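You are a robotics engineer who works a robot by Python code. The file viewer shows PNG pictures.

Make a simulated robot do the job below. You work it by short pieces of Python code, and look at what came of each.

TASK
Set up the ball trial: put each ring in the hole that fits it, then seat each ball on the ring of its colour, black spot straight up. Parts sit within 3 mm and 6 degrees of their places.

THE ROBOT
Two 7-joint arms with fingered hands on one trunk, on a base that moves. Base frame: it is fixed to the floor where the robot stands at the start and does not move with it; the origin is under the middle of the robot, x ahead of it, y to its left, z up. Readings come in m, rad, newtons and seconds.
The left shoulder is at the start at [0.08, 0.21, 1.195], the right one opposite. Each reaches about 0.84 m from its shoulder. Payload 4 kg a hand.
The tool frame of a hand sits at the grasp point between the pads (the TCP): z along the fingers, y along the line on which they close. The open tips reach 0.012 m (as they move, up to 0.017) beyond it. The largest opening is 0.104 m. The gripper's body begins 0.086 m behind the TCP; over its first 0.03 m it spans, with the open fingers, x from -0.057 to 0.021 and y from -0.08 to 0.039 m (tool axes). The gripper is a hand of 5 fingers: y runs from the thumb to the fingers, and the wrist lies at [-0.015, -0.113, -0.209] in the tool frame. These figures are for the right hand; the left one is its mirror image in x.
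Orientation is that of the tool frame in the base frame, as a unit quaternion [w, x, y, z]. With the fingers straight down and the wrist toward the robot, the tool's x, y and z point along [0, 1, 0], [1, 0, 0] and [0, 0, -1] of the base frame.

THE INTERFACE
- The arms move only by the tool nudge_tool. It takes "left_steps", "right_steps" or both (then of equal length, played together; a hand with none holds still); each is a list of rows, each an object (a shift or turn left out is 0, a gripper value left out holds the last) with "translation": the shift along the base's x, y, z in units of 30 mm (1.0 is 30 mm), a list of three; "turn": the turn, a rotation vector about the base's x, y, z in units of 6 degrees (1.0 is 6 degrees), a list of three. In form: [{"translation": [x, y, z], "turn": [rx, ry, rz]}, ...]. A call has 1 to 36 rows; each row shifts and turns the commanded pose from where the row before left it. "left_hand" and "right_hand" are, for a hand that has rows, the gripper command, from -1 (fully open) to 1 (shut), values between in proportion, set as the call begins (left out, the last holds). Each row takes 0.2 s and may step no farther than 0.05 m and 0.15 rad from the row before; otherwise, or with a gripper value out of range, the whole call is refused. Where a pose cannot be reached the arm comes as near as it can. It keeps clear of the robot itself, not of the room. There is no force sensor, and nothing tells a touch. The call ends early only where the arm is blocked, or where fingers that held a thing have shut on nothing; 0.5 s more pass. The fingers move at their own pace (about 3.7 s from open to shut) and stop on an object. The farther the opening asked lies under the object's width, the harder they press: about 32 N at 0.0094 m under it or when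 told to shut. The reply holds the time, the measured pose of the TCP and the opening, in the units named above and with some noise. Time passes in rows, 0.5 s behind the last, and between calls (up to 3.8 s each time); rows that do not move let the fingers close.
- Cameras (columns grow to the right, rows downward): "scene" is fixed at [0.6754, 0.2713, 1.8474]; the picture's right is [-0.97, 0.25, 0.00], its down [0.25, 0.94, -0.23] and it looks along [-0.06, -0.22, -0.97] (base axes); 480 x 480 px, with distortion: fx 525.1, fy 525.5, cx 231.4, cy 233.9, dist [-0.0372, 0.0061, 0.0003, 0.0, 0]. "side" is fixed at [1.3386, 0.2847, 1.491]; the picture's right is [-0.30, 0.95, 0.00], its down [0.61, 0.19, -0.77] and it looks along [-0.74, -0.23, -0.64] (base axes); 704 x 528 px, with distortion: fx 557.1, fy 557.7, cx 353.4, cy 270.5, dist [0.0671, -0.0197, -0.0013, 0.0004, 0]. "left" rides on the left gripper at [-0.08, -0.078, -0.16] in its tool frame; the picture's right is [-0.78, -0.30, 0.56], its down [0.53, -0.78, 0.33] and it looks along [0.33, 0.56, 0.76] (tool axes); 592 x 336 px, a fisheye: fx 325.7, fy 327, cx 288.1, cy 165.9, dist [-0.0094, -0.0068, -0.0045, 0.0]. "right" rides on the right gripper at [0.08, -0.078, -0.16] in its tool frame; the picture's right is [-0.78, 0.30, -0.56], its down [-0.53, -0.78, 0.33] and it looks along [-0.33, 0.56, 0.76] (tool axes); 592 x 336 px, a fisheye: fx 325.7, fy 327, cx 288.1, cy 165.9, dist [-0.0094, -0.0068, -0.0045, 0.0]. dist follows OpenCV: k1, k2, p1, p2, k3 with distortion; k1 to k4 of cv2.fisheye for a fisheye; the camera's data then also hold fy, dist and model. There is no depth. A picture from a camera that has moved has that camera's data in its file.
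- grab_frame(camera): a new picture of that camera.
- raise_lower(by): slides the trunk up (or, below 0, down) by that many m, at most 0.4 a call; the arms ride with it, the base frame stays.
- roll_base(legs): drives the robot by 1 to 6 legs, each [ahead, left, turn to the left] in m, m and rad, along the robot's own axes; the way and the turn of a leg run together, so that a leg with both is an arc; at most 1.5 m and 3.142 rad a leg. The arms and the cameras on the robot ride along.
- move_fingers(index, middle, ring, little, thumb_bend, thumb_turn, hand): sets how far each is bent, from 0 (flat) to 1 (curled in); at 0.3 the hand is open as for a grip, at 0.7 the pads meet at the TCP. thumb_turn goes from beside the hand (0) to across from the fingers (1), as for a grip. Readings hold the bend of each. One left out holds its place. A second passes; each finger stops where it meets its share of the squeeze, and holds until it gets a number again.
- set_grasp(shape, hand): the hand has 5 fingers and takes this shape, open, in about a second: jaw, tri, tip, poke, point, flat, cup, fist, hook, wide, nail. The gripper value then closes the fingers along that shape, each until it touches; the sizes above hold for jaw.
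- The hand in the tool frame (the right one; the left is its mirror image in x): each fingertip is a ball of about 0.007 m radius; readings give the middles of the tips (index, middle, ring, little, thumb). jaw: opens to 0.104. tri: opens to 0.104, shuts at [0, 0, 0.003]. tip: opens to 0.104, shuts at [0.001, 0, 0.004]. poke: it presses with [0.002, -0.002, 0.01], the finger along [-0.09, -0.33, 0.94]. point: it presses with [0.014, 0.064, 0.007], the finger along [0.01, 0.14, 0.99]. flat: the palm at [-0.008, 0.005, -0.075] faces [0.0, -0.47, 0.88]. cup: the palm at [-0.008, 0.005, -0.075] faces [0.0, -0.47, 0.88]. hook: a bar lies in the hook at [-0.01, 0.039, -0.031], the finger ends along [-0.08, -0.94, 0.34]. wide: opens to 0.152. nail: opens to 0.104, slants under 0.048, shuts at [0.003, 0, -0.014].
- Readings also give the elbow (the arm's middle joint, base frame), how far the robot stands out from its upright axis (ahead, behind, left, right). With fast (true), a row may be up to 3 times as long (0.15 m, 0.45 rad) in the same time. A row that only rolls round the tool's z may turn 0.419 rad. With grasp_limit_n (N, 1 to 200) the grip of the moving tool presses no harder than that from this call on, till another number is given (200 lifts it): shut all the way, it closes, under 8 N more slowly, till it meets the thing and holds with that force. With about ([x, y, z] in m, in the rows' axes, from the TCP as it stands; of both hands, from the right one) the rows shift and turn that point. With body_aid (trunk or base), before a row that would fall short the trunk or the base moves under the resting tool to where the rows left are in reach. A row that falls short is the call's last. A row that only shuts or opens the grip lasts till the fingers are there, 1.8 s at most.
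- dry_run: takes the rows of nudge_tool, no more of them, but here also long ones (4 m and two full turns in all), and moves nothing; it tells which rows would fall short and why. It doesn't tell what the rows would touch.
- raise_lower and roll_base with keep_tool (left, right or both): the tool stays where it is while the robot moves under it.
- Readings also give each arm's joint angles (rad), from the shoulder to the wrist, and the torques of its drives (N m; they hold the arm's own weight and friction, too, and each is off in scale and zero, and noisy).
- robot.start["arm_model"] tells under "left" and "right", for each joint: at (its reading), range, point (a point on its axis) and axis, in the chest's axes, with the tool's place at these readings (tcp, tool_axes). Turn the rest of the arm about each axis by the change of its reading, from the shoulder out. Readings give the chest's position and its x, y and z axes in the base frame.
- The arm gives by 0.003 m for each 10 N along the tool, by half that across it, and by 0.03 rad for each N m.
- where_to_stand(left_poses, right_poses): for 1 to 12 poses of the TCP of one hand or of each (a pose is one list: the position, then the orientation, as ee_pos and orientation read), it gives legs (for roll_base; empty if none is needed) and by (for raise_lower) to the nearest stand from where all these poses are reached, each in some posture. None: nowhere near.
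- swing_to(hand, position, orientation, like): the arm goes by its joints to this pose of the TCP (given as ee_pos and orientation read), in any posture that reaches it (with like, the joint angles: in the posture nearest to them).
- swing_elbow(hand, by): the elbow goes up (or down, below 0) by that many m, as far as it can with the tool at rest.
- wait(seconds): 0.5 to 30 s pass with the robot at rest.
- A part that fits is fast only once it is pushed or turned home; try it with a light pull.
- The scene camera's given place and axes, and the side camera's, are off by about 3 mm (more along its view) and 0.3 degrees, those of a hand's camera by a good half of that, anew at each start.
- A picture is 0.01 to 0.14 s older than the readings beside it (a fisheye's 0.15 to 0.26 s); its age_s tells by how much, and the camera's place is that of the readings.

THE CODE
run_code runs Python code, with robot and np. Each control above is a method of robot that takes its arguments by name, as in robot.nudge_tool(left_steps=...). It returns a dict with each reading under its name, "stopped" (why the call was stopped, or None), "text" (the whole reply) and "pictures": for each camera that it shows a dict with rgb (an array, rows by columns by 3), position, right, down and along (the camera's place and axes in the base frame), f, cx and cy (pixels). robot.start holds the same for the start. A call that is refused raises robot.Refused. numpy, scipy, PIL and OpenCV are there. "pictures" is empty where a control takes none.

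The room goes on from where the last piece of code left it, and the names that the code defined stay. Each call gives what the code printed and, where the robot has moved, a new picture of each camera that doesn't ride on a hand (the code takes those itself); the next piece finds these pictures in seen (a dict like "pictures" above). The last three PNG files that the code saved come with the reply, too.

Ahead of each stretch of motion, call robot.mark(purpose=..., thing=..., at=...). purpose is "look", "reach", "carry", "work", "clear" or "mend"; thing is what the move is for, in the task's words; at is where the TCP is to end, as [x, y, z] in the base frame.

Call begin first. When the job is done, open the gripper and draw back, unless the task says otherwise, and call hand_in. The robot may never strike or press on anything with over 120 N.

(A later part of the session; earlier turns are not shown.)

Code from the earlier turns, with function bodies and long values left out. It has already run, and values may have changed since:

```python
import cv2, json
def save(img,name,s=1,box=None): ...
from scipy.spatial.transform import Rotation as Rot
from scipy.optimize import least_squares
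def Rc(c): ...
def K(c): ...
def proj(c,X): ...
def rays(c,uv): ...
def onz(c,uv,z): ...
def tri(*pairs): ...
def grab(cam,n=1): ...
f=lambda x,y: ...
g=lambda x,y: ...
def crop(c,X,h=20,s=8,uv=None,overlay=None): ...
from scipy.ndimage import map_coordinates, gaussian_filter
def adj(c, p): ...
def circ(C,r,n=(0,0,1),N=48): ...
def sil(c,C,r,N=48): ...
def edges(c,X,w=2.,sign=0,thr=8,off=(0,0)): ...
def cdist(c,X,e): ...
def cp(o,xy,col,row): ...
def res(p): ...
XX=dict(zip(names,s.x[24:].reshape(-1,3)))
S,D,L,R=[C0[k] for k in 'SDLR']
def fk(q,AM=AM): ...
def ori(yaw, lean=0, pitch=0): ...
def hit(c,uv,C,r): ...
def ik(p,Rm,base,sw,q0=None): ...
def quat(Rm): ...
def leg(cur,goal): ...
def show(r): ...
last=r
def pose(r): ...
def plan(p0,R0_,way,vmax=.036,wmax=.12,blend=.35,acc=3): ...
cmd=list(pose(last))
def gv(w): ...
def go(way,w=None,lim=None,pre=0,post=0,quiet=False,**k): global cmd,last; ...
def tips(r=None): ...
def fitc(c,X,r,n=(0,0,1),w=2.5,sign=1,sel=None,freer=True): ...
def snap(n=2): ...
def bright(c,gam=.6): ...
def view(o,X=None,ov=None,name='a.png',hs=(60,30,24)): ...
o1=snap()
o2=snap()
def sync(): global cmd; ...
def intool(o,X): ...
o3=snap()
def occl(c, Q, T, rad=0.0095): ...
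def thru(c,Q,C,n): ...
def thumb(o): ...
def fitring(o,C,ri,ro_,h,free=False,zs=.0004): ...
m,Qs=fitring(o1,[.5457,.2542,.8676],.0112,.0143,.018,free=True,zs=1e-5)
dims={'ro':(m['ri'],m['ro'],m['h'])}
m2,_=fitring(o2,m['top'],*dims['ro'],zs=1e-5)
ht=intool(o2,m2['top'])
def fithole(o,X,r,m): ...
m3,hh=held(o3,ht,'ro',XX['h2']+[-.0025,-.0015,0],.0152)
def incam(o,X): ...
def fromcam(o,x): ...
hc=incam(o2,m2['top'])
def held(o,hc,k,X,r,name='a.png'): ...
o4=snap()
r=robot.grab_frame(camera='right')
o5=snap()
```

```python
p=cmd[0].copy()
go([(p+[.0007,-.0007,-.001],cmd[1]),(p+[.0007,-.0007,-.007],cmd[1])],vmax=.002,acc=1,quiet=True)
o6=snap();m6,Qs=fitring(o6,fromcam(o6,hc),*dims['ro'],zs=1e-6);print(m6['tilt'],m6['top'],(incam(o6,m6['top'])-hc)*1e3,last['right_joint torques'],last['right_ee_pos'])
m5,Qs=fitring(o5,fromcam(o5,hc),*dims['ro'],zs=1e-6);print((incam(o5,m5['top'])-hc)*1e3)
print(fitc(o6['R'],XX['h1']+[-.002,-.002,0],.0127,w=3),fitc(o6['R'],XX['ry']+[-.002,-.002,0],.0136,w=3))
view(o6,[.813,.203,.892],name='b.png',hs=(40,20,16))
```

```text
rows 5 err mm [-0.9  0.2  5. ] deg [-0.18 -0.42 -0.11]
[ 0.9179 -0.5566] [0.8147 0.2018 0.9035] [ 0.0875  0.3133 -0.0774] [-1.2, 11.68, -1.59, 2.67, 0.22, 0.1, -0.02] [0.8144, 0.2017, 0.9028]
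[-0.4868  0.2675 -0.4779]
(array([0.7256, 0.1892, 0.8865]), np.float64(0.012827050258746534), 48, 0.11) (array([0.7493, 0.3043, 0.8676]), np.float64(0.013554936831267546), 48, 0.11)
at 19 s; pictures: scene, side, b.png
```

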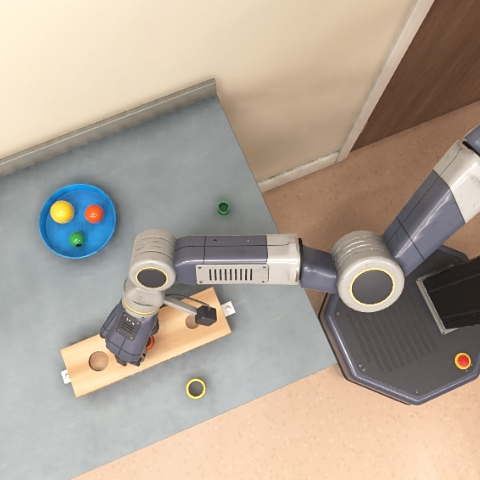

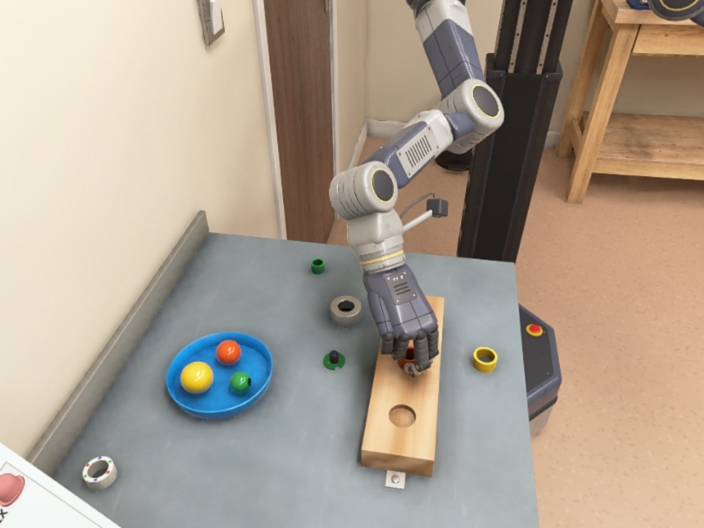

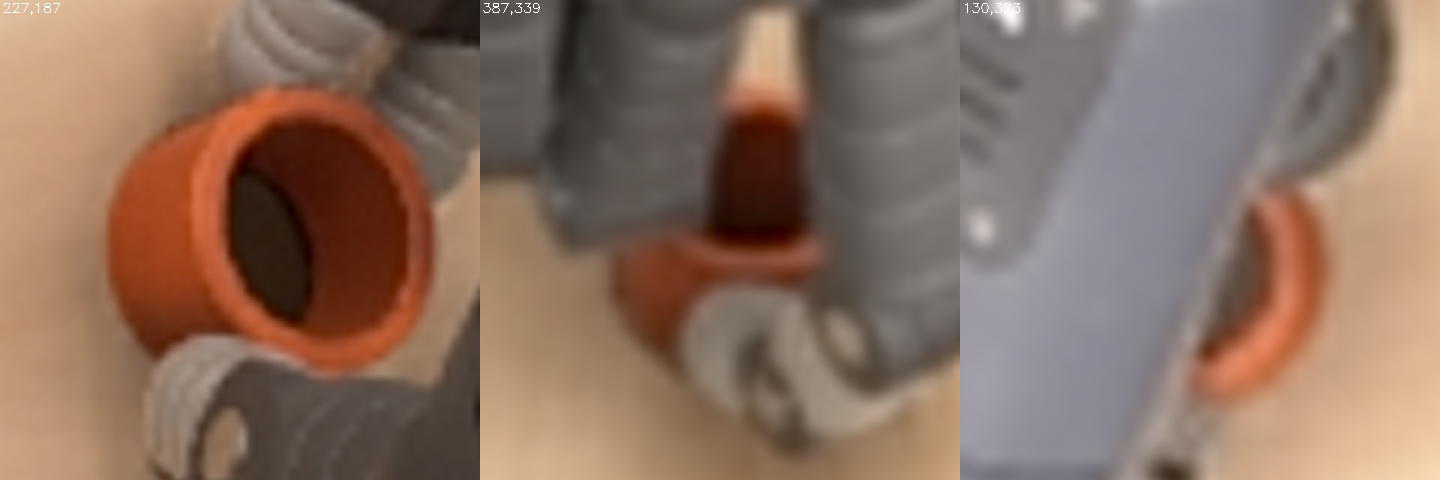

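```python
def ortho(c,X,h=.025,n=500,gam=.8):
    g_=np.linspace(-h,h,n);xx,yy=np.meshgrid(g_,-g_);Q=np.c_[xx.ravel()+X[0],yy.ravel()+X[1],np.full(n*n,X[2])];u=proj(c,Q).astype(np.float32).reshape(n,n,2)
    return cv2.remap((255*(c['rgbf']/255)**gam).astype(np.uint8),u[...,0],u[...,1],cv2.INTER_CUBIC)
o6=snap(8)
ims=[];ims2=[]
for o in (o3,o5,o6):
    h1=fitc(o['R'],XX['h1']+[-.002,-.002,0],.0127,w=3)[0];ry=fitc(o['R'],XX['ry']+[-.002,-.002,0],.0136,w=3)[0]
    a=complex(*(ry-h1)[:2])/complex(.7481-.7245,.3047-.1908);z=a*complex(.8125-.7245,.2032-.1908);X=h1+[z.real,z.imag,0];print(X,abs(a),np.degrees(np.angle(a)))
    im=ortho(o['R'],X,.02,460);im2=ortho(o['D'],XX['h2']+[0,-.0003,0],.02,460)
    for t in np.arange(0,6.28,.1):
        for i in (im,im2): cv2.circle(i,(int(230+11.5*15.1*np.cos(t)),int(230+11.5*15.1*np.sin(t))),1,(0,0,255),-1)
    ims.append(im);ims2.append(im2)
save(np.vstack([np.hstack(ims),np.hstack(ims2)]),'a.png')
def jac(r):
    q=np.array(r['right_joint angles']);p,Rm,_=fk(q);Jm=np.zeros((6,7));A=np.array(r['chest axes']).T
    for i in range(7):
        d=np.zeros(7);d[i]=1e-5;p2,R2_,_=fk(q+d);Jm[:3,i]=A@(p2-p)/1e-5;Jm[3:,i]=A@Rot.from_matrix(R2_@np.linalg.inv(Rm)).as_rotvec()/1e-5
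    return Jm
def wrench(r,refs):
    dt=np.array(r['right_joint torques'])-np.mean([x['right_joint torques'] for x in refs],0);sg=np.array([.25,.25,.2,.2,.035,.035,.02])
    A=np.vstack([-jac(r).T/sg[:,None],np.diag(1/np.array([5,5,10,.05,.05,.02]))]);return np.linalg.lstsq(A,np.r_[dt/sg,np.zeros(6)],rcond=None)[0]
print(wrench(last,[o3['r'],o4['r']]))
```

```text
[0.8125 0.2032 0.8865] 0.9998843456089263 0.004444678191907442
[0.8119 0.2039 0.8865] 1.006021650578226 0.08846126982955325
[0.8145 0.2018 0.8865] 1.010563955395392 0.07204957082758104
[ 0.2814  0.3559  4.7856 -0.0002 -0.1019  0.0255]
at 19 s; pictures: a.png
```

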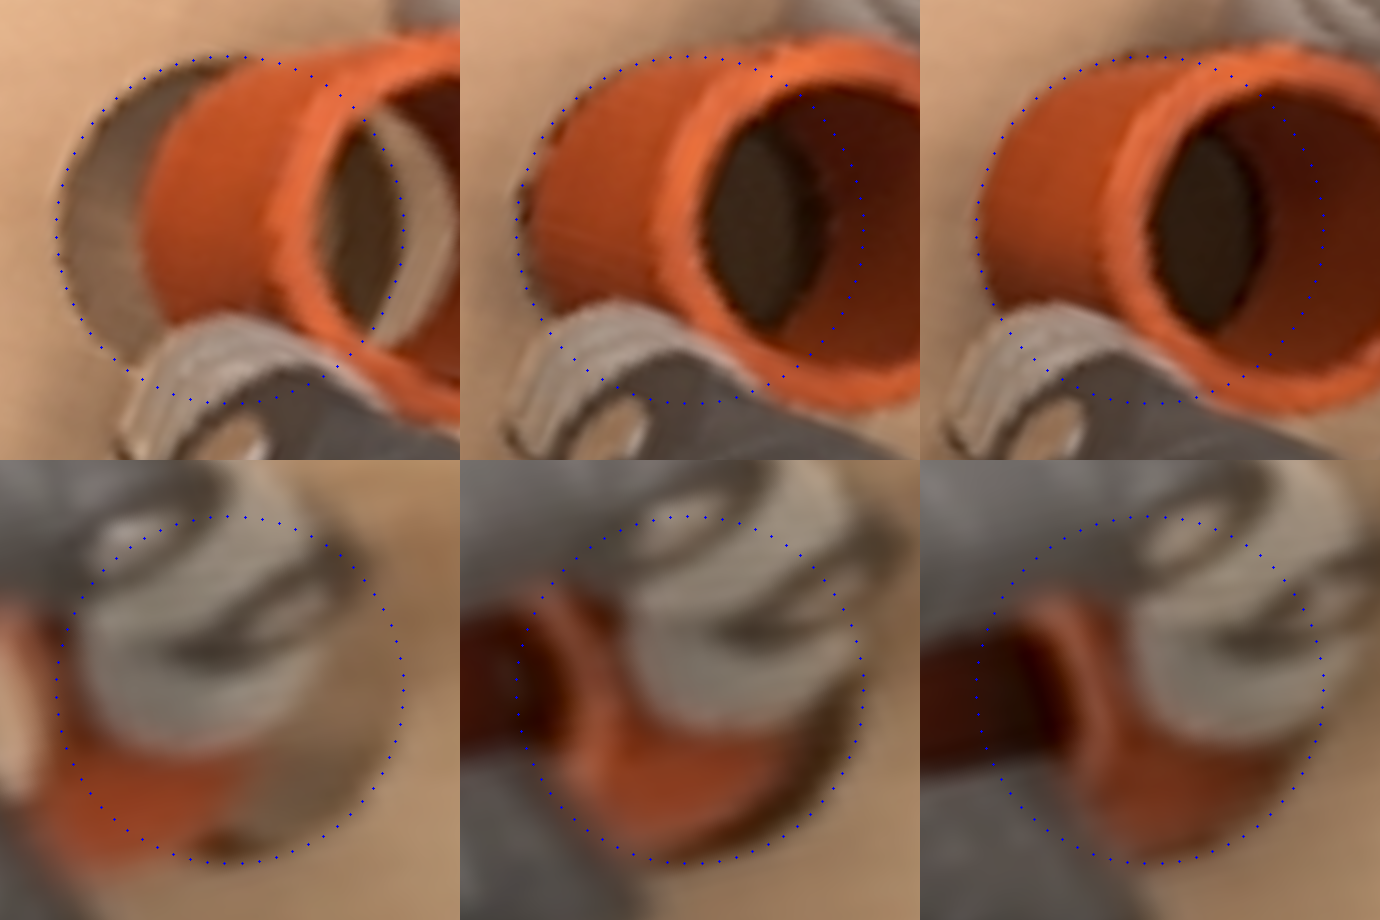

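```python
p=cmd[0].copy()
go([(p+[.0002,.0001,.003],cmd[1]),(p+[.0009,.0003,.003],cmd[1]),(p+[.0009,.0003,0],cmd[1])],vmax=.0015,acc=1,quiet=True)
def chk(k,hc,refs,X):
    o=snap(4);m,Qs=fitring(o,fromcam(o,hc),*dims[k],zs=1e-6);print('tilt',m['tilt'],'top',m['top'],'slip',(incam(o,m['top'])-hc)*1e3,last['right_ee_pos'],'F',wrench(last,refs))
    save(np.hstack([ortho(o['R'],X,.025,480),ortho(o['D'],X,.025,480),ortho(o['S'],X,.025,480)]),'a.png');return o,m
o7,m7=chk('ro',hc,[o3['r'],o4['r']],XX['h2'])
```

```text
rows 6 err mm [-1.1 -0.2  4.5] deg [-0.24 -0.27 -0.11]
tilt [2.1198 0.4039] top [0.8151 0.2016 0.9033] slip [ 0.2114 -0.0452  0.1667] [0.8151, 0.2016, 0.9023] F [-0.2656  0.1059  5.3204 -0.0225 -0.0623  0.013 ]
at 20 s; pictures: scene, side, a.png
```

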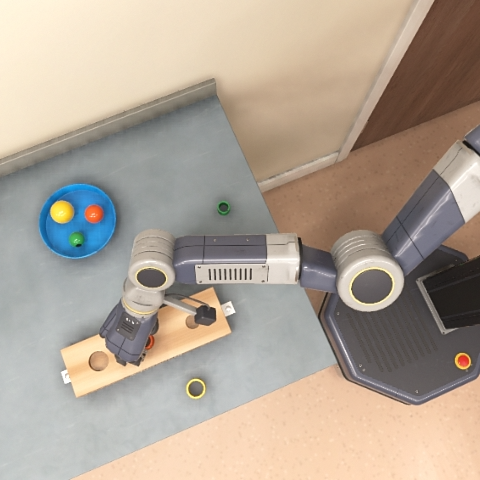

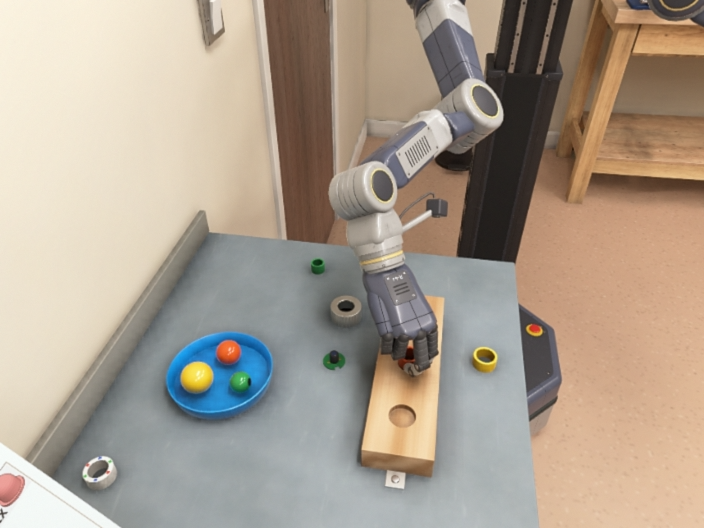

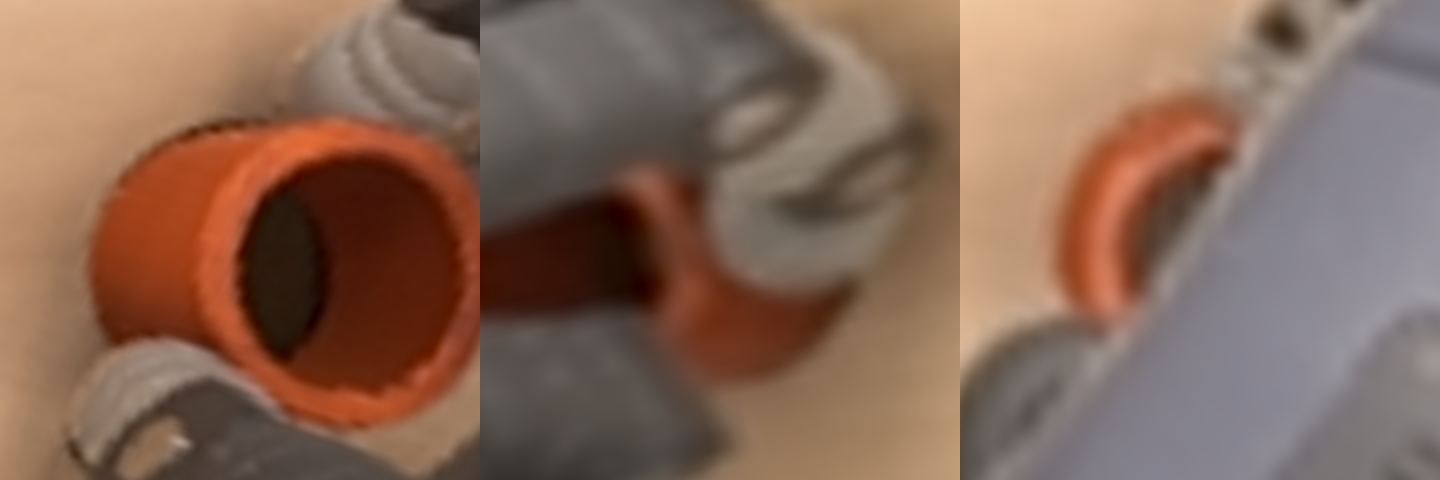

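```python
def ref2(o):
    h1=fitc(o['R'],XX['h1']+[-.001,-.002,0],.0127,w=3)[0];ry=fitc(o['R'],XX['ry']+[-.001,-.002,0],.0136,w=3)[0]
    a=complex(*(ry-h1)[:2])/complex(.7481-.7245,.3047-.1908);z=a*complex(.8125-.7245,.2032-.1908);return h1+[z.real,z.imag,0],abs(a)
for o in (o3,o5,o6,o7):
    X,a=ref2(o);m,Qs=fitring(o,fromcam(o,hc),*dims['ro'],zs=1e-6);c=o['R']
    Bp=onz(c,proj(c,m['bot']),.8865)[0]
    print('scale',round(a,4),'true cam z',.8865+(c['position'][2]-.8865)*1.010/a,'bot z',m['bot'][2]+(c['position'][2]-.8865)*(1.010/a-1),'apparent bottom-hole',(Bp-X)*1e3,m['tilt'],m['n'], 'cam-hole',(c['position']-X)*1.01/a*1e3)
X,a=ref2(o7);im=ortho(o7['R'],X,.022,880,.6)
for t in np.arange(0,6.28,.1): cv2.circle(im,(int(440+20*15.15*np.cos(t)),int(440+20*15.15*np.sin(t))),1,(0,0,255),-1)
save(im,'a.png')
```

```text
scale 0.9999 true cam z 1.078365225587215 bot z 0.8993271987323054 apparent bottom-hole [ 7.6622  0.2042 -0.0065] [-0.3723  0.5338] [56, 31, 22, 23] cam-hole [-110.1847    1.7259  191.8587]
scale 1.0061 true cam z 1.068152881147553 bot z 0.889185195016352 apparent bottom-hole [ 0.9052  0.3608 -0.0065] [0.2064 0.5932] [58, 31, 8, 19] cam-hole [-110.5038    1.5587  181.6464]
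scale 1.0106 true cam z 1.0641424933303119 bot z 0.8855712371195653 apparent bottom-hole [-0.6501  0.1429 -0.0065] [ 0.8652 -0.5468] [64, 34, 16, 22] cam-hole [-110.8835    1.3843  177.636 ]
scale 1.0109 true cam z 1.0639929441044993 bot z 0.8853118360646374 apparent bottom-hole [-0.5246 -0.4847 -0.0065] [2.1198 0.4039] [58, 32, 12, 18] cam-hole [-110.3509    0.7662  177.4865]
at 20 s; pictures: a.png
```

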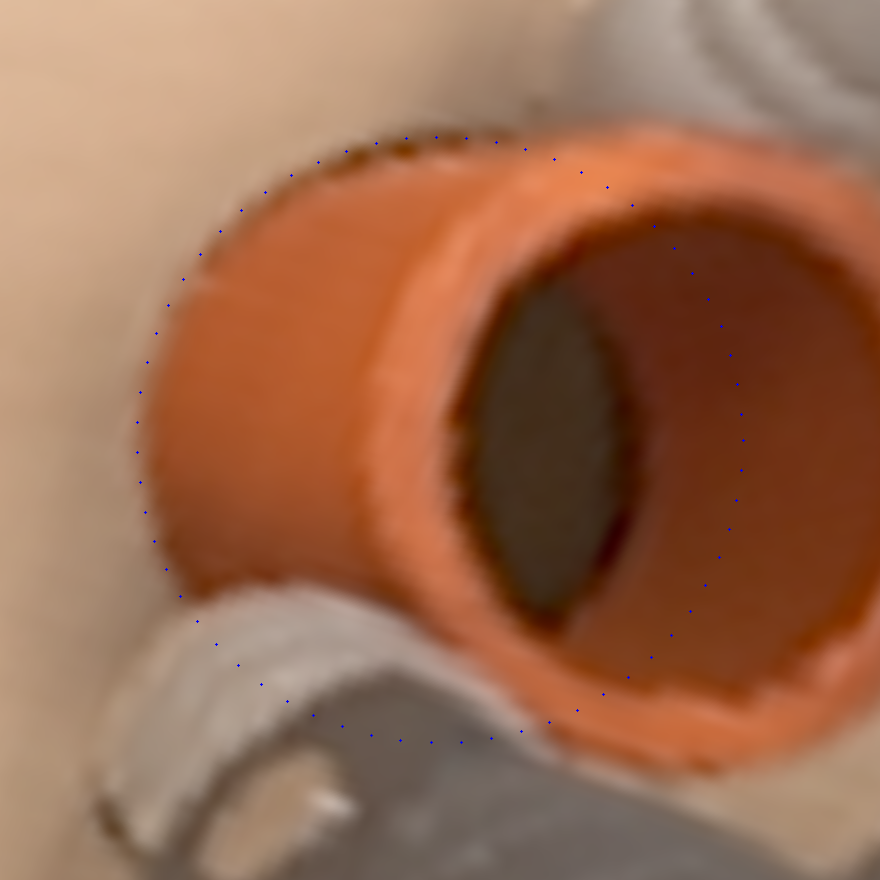

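```python
def prof(c,X,ang,rs):
    Q=np.array(X)+np.outer(rs,[np.cos(np.radians(ang)),np.sin(np.radians(ang)),0]);u=proj(c,Q)
    return np.stack([map_coordinates(c['rgbf'][...,k],[u[:,1],u[:,0]],order=3) for k in range(3)],-1)
hS=fitc(S,XX['h2'],.0152,w=1.3)[0];hD=fitc(D,XX['h2'],.0152,w=1.3)[0]
ims=[]
for o in (o3,o6,o7):
    X,a=ref2(o);m,Qs=fitring(o,fromcam(o,hc),*dims['ro'],zs=1e-6);c=o['R']
    Xt=c['position']+(X-c['position'])*1.01/a;rel=m['top']-Xt;relb=m['bot']-Xt;print('top rel',rel*1e3)
    fs=fitc(o['S'],hS+rel,.0112,w=1.2,sel=lambda d:(np.abs((np.degrees(np.arctan2(d[:,1],d[:,0]))-150+180)%360-180)<40),freer=False)
    fd=fitc(o['D'],hD+rel,.0109,w=1.2,sel=lambda d:(np.abs((np.degrees(np.arctan2(d[:,1],d[:,0]))-15+180)%360-180)<25),freer=False)
    print('  S',(fs[0]-hS-rel)*1e3,fs[2:],' D',(fd[0]-hD-rel)*1e3,fd[2:])
    ims.append(np.vstack([crop(bright(o[k]),h+rel-[0,0,.006],16,14,overlay=[circ(h+rel,.0112),circ(h+rel,.0143),circ(h+relb,.0143,N=24)]) for k,h in (('S',hS),('D',hD))]))
save(np.hstack(ims),'a.png')
save(np.hstack([crop(o7['R'],XX['h1'],30,12),crop(o7['R'],XX['ry']-[0,0,.005],36,10)]),'b.png')
```

```text
top rel [-0.2521  0.4861 30.6665]
  S [-2.7445 -0.5733  0.    ] (10, 0.04)  D [0. 0. 0.] (0, 0.0)
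top rel [ 0.2046 -0.0272 16.9089]
  S [-0.7417  0.0552  0.    ] (11, 0.01)  D [-2.3777 -0.265   0.    ] (7, 0.04)
top rel [ 0.8682 -0.363  16.6397]
  S [-0.8953  0.0004  0.    ] (11, 0.1)  D [0. 0. 0.] (0, 0.0)
at 20 s; pictures: a.png, b.png
```

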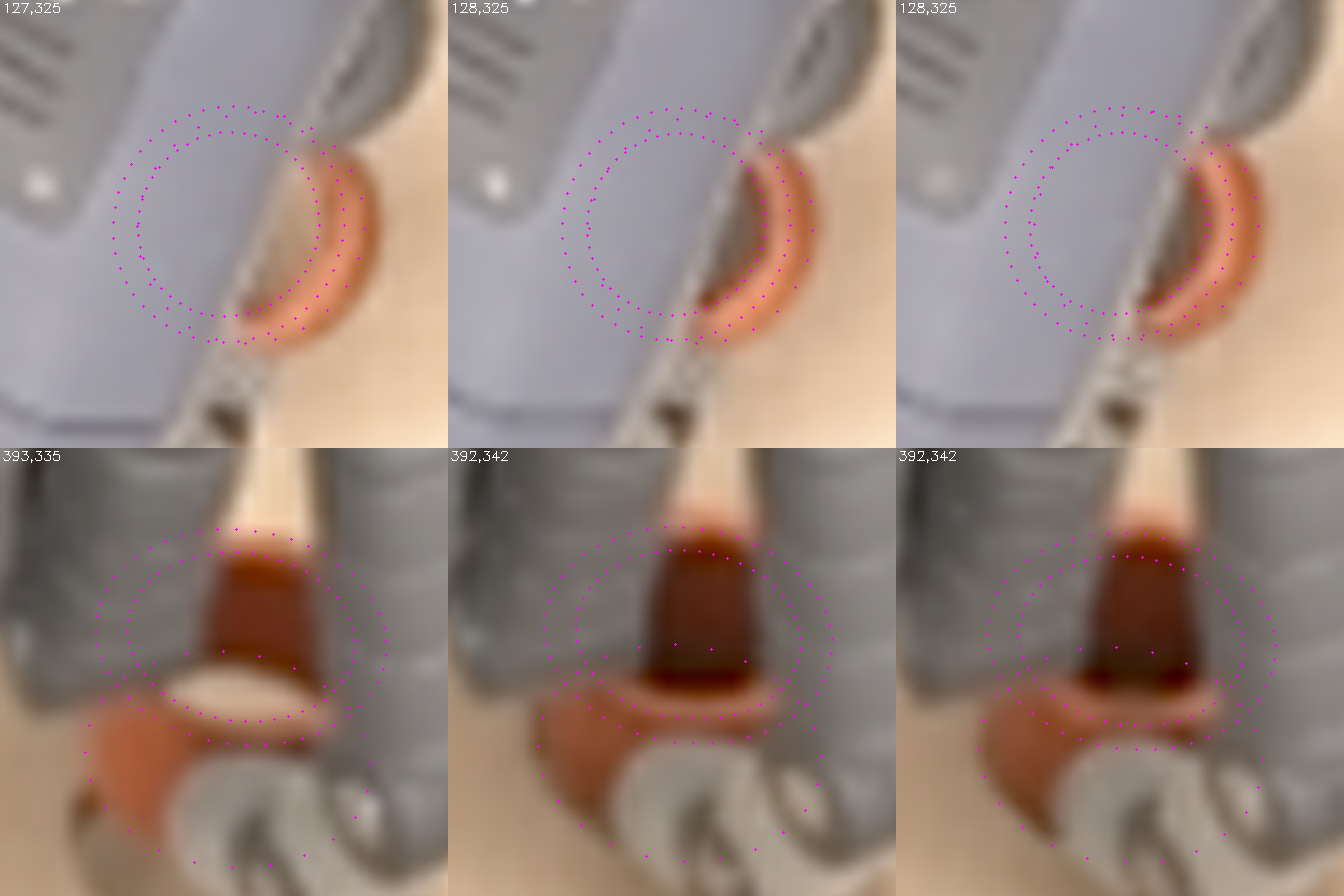

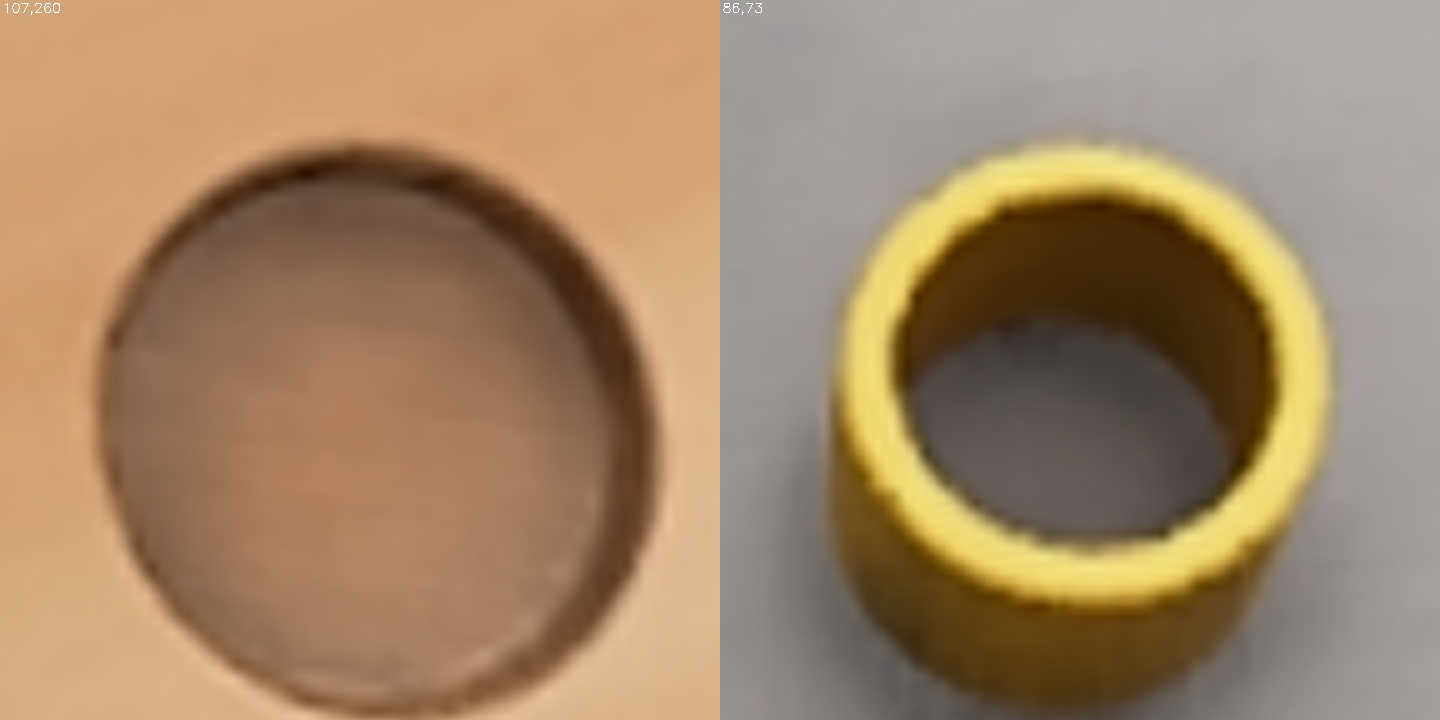

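```python
def st(o):
    X,a=ref2(o);m,Qs=fitring(o,fromcam(o,hc*(1-.0015/.161)),*[d*(1-.0015/.161) for d in dims['ro']],zs=1e-6);c=o['R']
    Xt=c['position']+(X-c['position'])*1.01/a;print('bot rel',(m['bot']-Xt)*1e3,'tilt',m['tilt'],'cam',(c['position']-Xt)*1e3,'F',wrench(last,[o3['r'],o4['r']])[:3])
    save(np.hstack([ortho(o['R'],X,.025,480),ortho(o['D'],hD,.025,480),ortho(o['S'],hS,.025,480)]),'a.png');return m['bot']-Xt
go([(cmd[0]+[.0003,.0002,.0042],cmd[1])],vmax=.003,acc=1,quiet=True)
o8=snap(4);e=st(o8)
```

```text
rows 3 err mm [-1.5 -0.3  1.3] deg [-0.15 -0.06 -0.11]
bot rel [-0.9631 -0.393   1.0614] tilt [1.5344 0.4453] cam [-109.7243    0.8372  178.4345] F [ 0.7793 -0.0884 -0.1459]
at 21 s; pictures: scene, side, a.png
```

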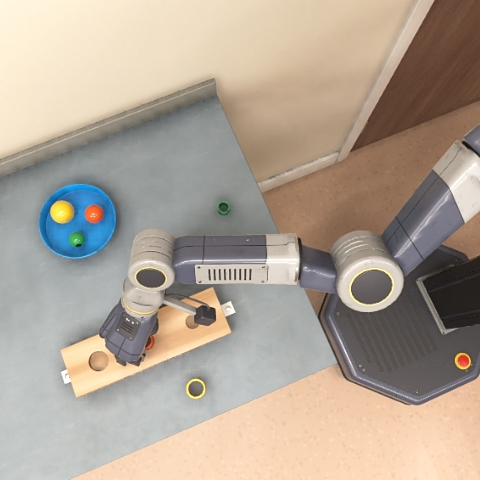

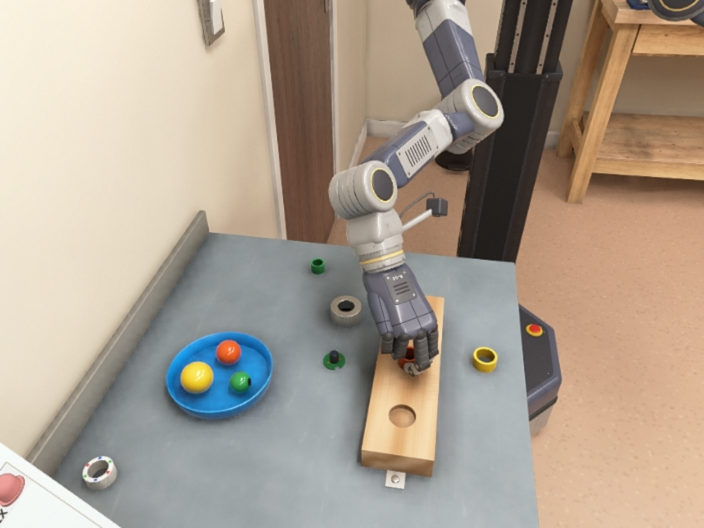

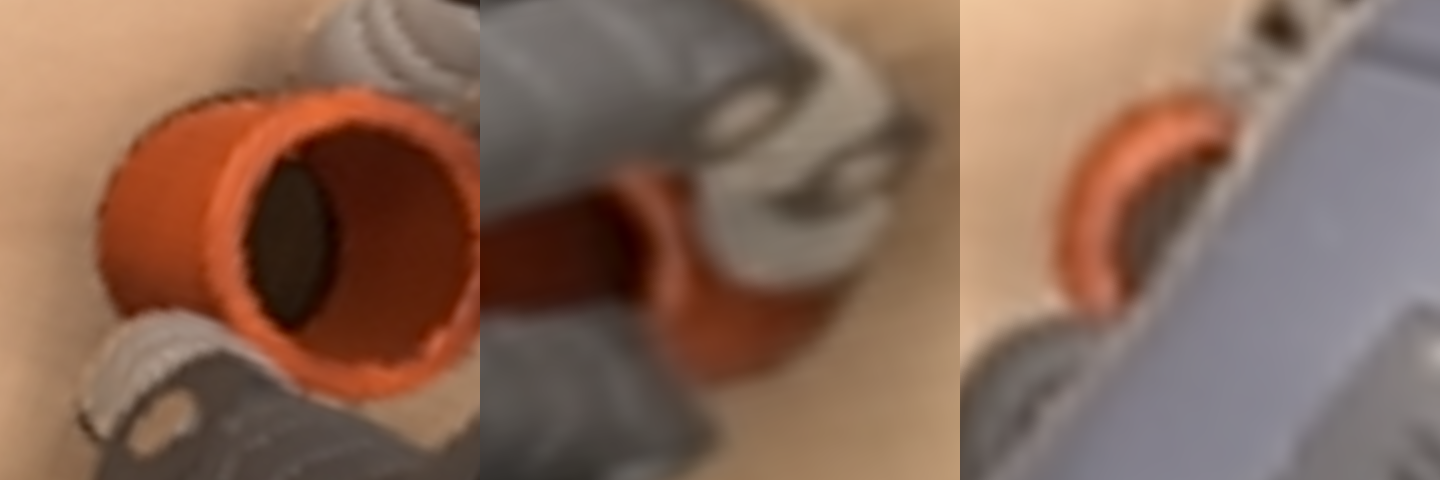

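```python
go([(cmd[0]+[.0010,.0004,0],cmd[1])],vmax=.003,acc=1,quiet=True)
o9=snap(4);e=st(o9)
if np.hypot(*e[:2])<.0005:
    go([(cmd[0]+[-e[0]/2,-e[1]/2,-.0045],cmd[1])],vmax=.002,acc=1,quiet=True)
    o10=snap(4);e=st(o10)
```

```text
rows 1 err mm [-1.3  0.1  2.4] deg [-0.15 -0.06 -0.11]
bot rel [-1.2546  0.0913  1.1694] tilt [1.3177 0.3038] cam [-109.4849    1.7208  178.8   ] F [-0.1145 -0.1087 -0.4308]
at 21 s; pictures: scene, side, a.png
```

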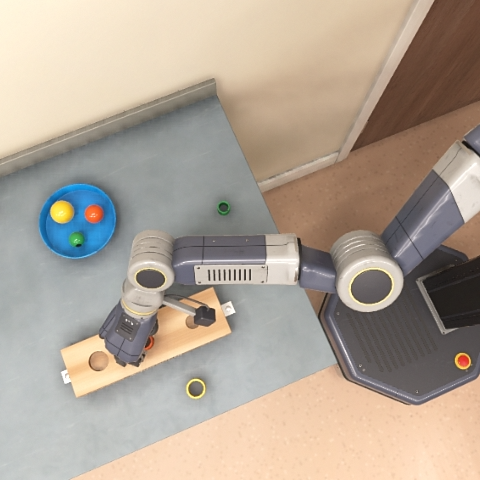

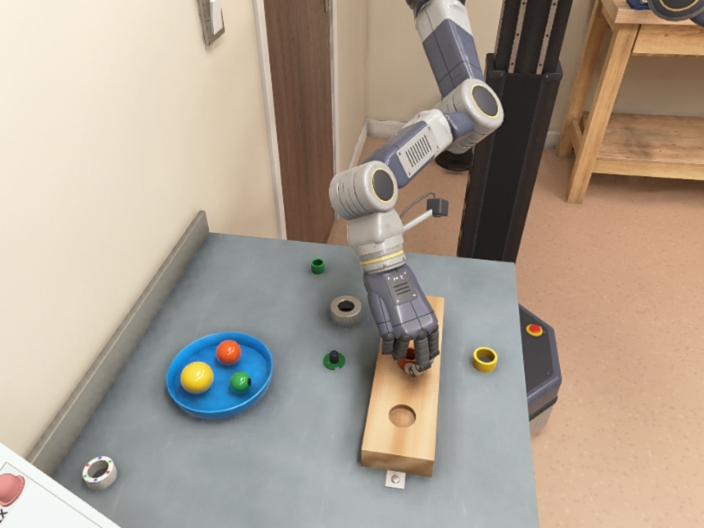

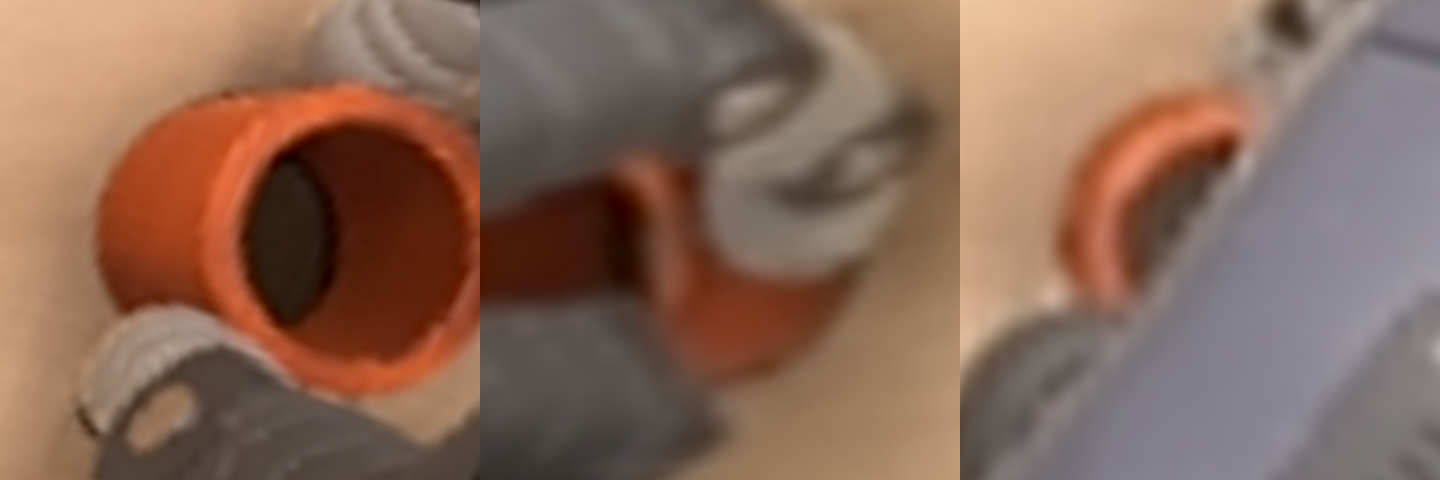

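```python
p=cmd[0].copy()
go([(p+[.0011,-.0001,0],cmd[1]),(p+[.0011,-.0001,-.004],cmd[1])],vmax=.0012,acc=1,quiet=True)
o10=snap(4);e=st(o10)
```

```text
rows 6 err mm [-1.3 -0.3  2.3] deg [-0.11  0.04 -0.11]
bot rel [ 0.4985  0.2201 -2.1757] tilt [ 0.508  -0.1225] cam [-107.8701    1.8451  175.3249] F [-2.6488 -0.6285  1.3037]
at 23 s; pictures: scene, side, a.png
```

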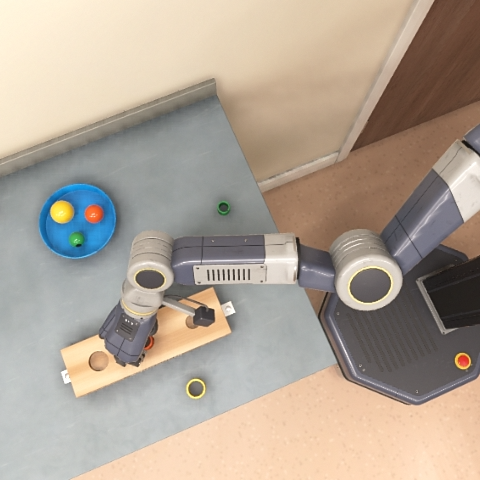

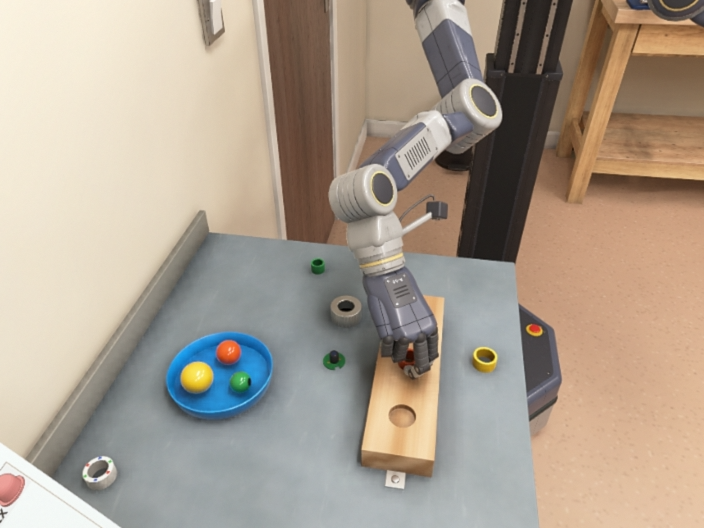

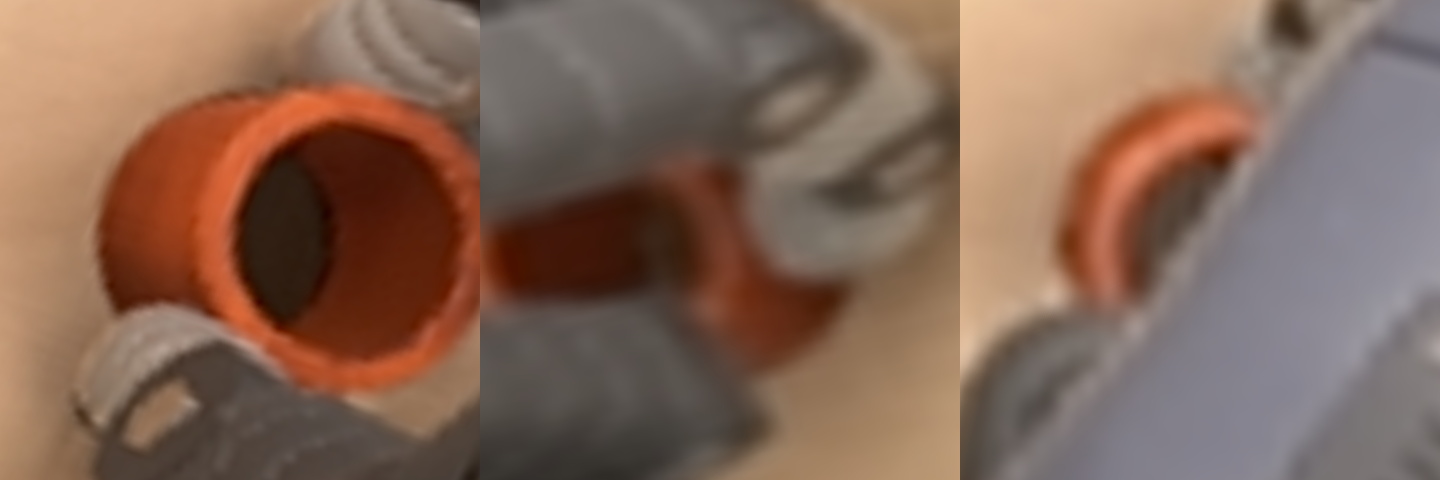

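```python
go([(cmd[0]+[-.0006,-.0001,-.003],cmd[1])],vmax=.002,acc=1,quiet=True,post=1)
o11=snap(2);e=st(o11)
robot.mark(purpose='clear',thing='orange ring',at=(cmd[0]+[0,0,.04]).tolist())
go([],w=.042,post=1)
o12=snap(4)
X,a=ref2(o12);c=o12['R'];Xt=c['position']+(X-c['position'])*1.01/a
t=fitc(c,Xt+[0,0,.012],.0112,w=3);print('apparent top at 12 mm',(t[0]-Xt)*1e3,t[1:])
view(o12,[.814,.203,.892],name='b.png',hs=(60,20,16))
```

```text
rows 4 err mm [-0.7 -0.2  5.2] deg [-0.15 -0.06 -0.11]
bot rel [ 0.5688  0.4023 -2.5408] tilt [ 1.0982 -1.0118] cam [-108.1948    1.3901  174.5595] F [-1.5778 -0.7552  5.1279]
rows 1 err mm [-0.6  1.   3. ] deg [-0.09 -0.21 -0.21]
stopped None t 25.2
  right_ee_pos [0.8174, 0.2032, 0.898]
  right_orientation [0.0, 0.386, 0.923, -0.001]
  right_gripper_width 0.0493
  right_bend [0.5, 0.51, 0.96, 0.96, 0.52, 1.0]
  right_fingertips [[0.0083, 0.0328, 0.0044], [-0.0088, 0.0318, 0.0032], [-0.0247, -0.0074, -0.0561], [-0.0362, -0.0074, -0.0623], [0.0001, -0.0313, 0.0026]]
  right_joint angles [-0.239, 1.093, 1.014, 0.747, -0.281, -1.232, -1.124]
  right_joint torques [-1.03, 12.15, -1.59, 2.92, 0.33, 0.24, -0.06]
  right_elbow [0.4563, 0.1947, 1.1027]
  robot x, y, heading [0.1112, 0.2775, 0.142]
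  chest position [0.1146, 0.2825, 1.2502]
apparent top at 12 mm [-1.1005  0.3635 12.    ] (np.float64(0.011005299317983969), 48, 0.11)
at 25 s; pictures: scene, side, a.png, b.png
```

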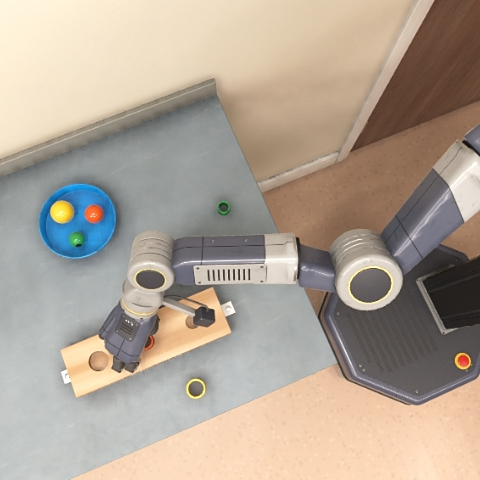

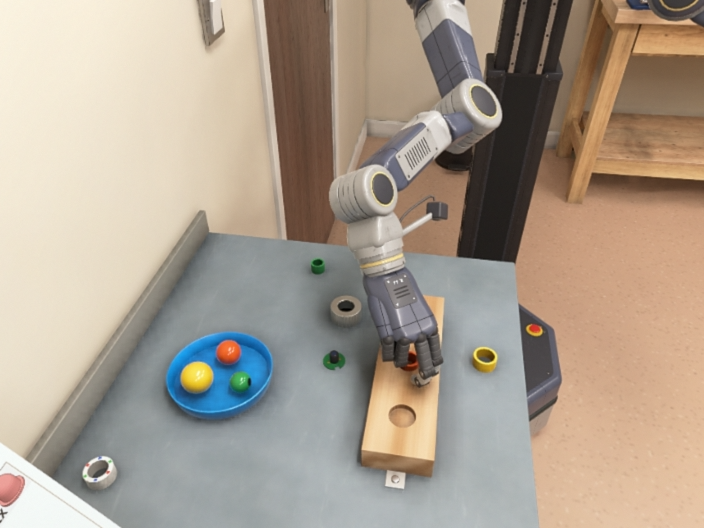

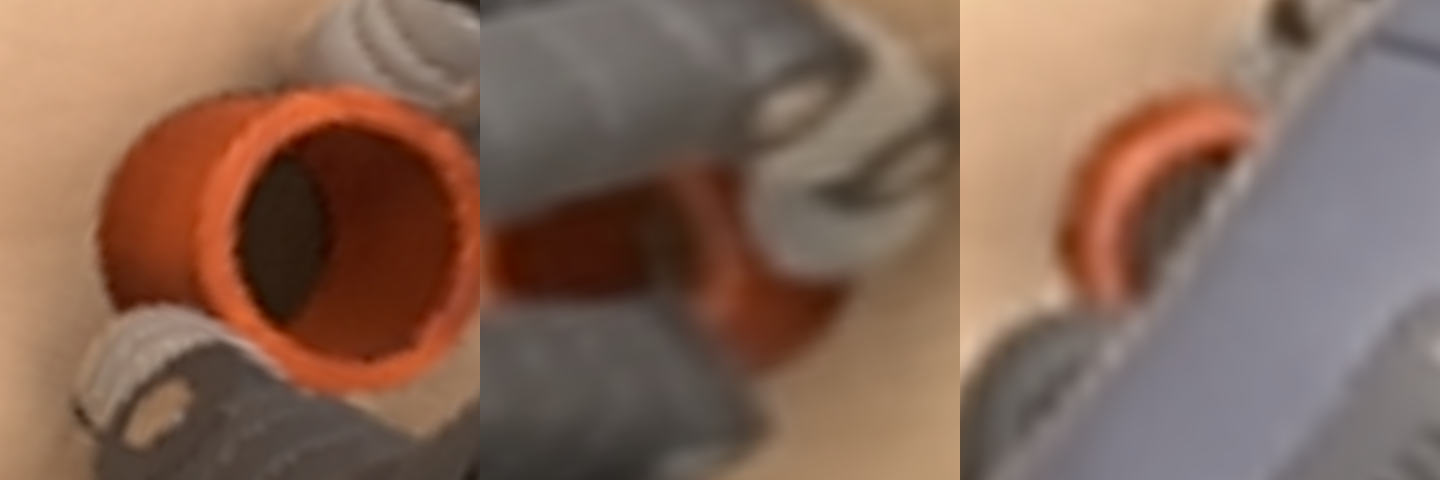

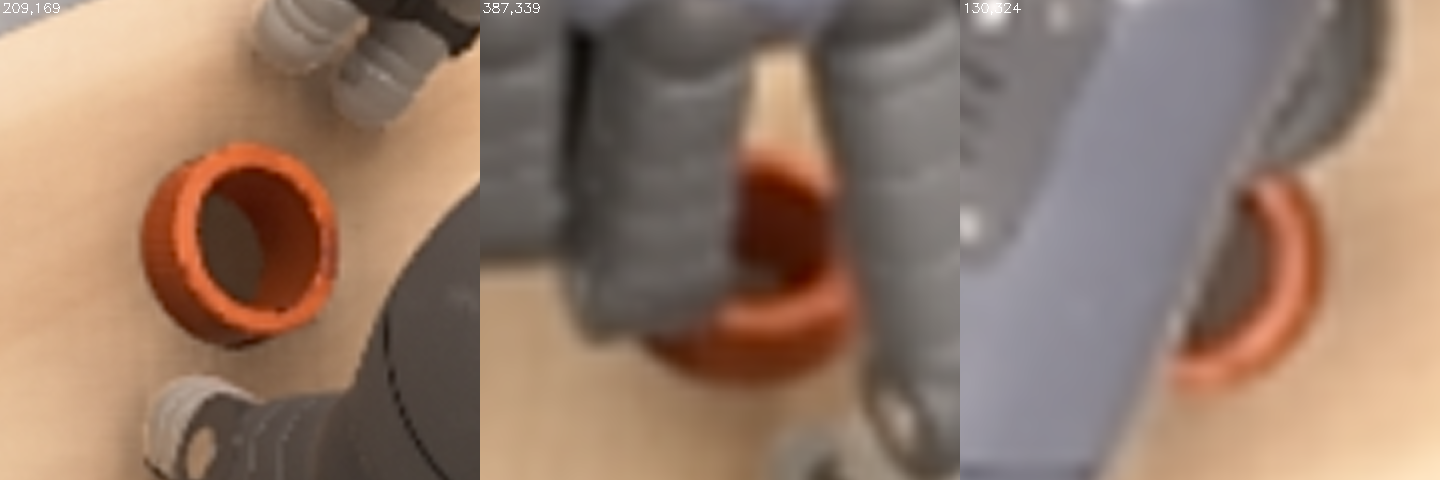

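```python
robot.mark(purpose='reach',thing='green ring',at=[.616,-.009,.867])
cmd=[np.array([.8172,.2025,.8965]),pose(o9['r'])[1]]
G0=np.array([.6165,-.009,.897])
way=[(cmd[0]+[0,0,.05],ori(45)),(G0+[0,0,.035],ori(30)),(G0,ori(30))]
print(robot.dry_run(right_steps=plan(*cmd,way)[0])['text'])
go(way,vmax=.032,blend=.5,w=.042,post=1)
o=snap();X=XX['rg']+[-.0015,-.002,0];t=fitc(o['R'],X,.009,w=4);print(t,fitc(o['D'],XX['h2']+[0,0,.010],.011,w=1.5)[0]-hD,fitc(o['S'],XX['h2']+[0,0,.010],.011,w=1.3)[0]-hS)
view(o,X,ov=[circ(t[0],t[1])]);view(o,XX['h2'],name='b.png',hs=(60,20,16))
```

```text
every row is in reach
right fingertips at the last pose, as now bent (base frame): [[0.64, 0.015, 0.893], [0.648, 0.0, 0.894], [0.622, -0.034, 0.953], [0.626, -0.044, 0.959], [0.589, -0.024, 0.894]]
time: 25.9
left_ee_pos: [0.4574, 0.6702, 1.1813]
left_orientation: [0.0, 0.656, 0.755, -0.003]
left_gripper_width: 0.1036
left_shape: jaw
left_bend: [0.3, 0.3, 0.3, 0.3, 0.3, 0.97]
left_fingertips: [[-0.0064, 0.0584, 0.0032], [0.0106, 0.0582, 0.0039], [0.0288, 0.0598, 0.0002], [0.0437, 0.057, -0.0192], [-0.0003, -0.0586, 0.0017]]
left_joint angles: [1.206, 1.251, -0.6, 2.033, 1.239, -2.014, 0.41]
left_joint torques: [0.74, 9.48, 2.76, 0.33, -0.3, 0.63, 0.03]
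left_elbow: [0.2158, 0.7761, 1.1418]
right_ee_pos: [0.8176, 0.2038, 0.9062]
right_orientation: [-0.001, 0.385, 0.923, -0.002]
right_gripper_width: 0.0443
right_shape: tri
right_bend: [0.54, 0.54, 0.96, 0.96, 0.55, 1.0]
right_fingertips: [[0.0083, 0.0283, 0.0036], [-0.0094, 0.0288, 0.004], [-0.0246, -0.0061, -0.0561], [-0.0362, -0.0074, -0.0623], [0.0003, -0.0322, 0.0031]]
right_joint angles: [-0.246, 1.098, 1.009, 0.766, -0.283, -1.251, -1.117]
right_joint torques: [-1.33, 14.04, -2.04, 4.42, 0.81, 0.23, -0.01]
right_elbow: [0.4576, 0.198, 1.1038]
right joints allow a turn about the tool's z of: [1.92, -0.524]
trunk travel left (down, up): [-0.625, 0.215]
robot x, y, heading: [0.1112, 0.2775, 0.142]
stands out: [0.749, 0.27, 0.55, 0.312]
chest position: [0.1157, 0.2827, 1.2503]
chest axes: [[0.9903, 0.1387, -0.0031], [-0.1387, 0.9903, -0.0012], [0.0029, 0.0016, 1.0]]
stopped in row 2 (right hand): the held thing left the tool; the commanded pose is now the measured one
rows 16 err mm [201.1 212.8   9.2] deg [-0.14  0.21 14.72]
stopped stopped in row 2 (right hand): the held thing left the tool; the commanded pose is now the measured one t 25.9
  right_ee_pos [0.8176, 0.2038, 0.9062]
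  right_orientation [-0.001, 0.385, 0.923, -0.002]
  right_gripper_width 0.0443
  right_bend [0.54, 0.54, 0.96, 0.96, 0.55, 1.0]
  right_fingertips [[0.0083, 0.0283, 0.0036], [-0.0094, 0.0288, 0.004], [-0.0246, -0.0061, -0.0561], [-0.0362, -0.0074, -0.0623], [0.0003, -0.0322, 0.0031]]
  right_joint angles [-0.246, 1.098, 1.009, 0.766, -0.283, -1.251, -1.117]
  right_joint torques [-1.33, 14.04, -2.04, 4.42, 0.81, 0.23, -0.01]
  right_elbow [0.4576, 0.198, 1.1038]
  robot x, y, heading [0.1112, 0.2775, 0.142]
  chest position [0.1157, 0.2827, 1.2503]
(array([ 0.6163, -0.0089,  0.8676]), np.float64(0.009), 0, 0.0) [-0.0003 -0.0004  0.01  ] [-0.0002  0.0006  0.01  ]
at 26 s; pictures: scene, side, a.png, b.png
```

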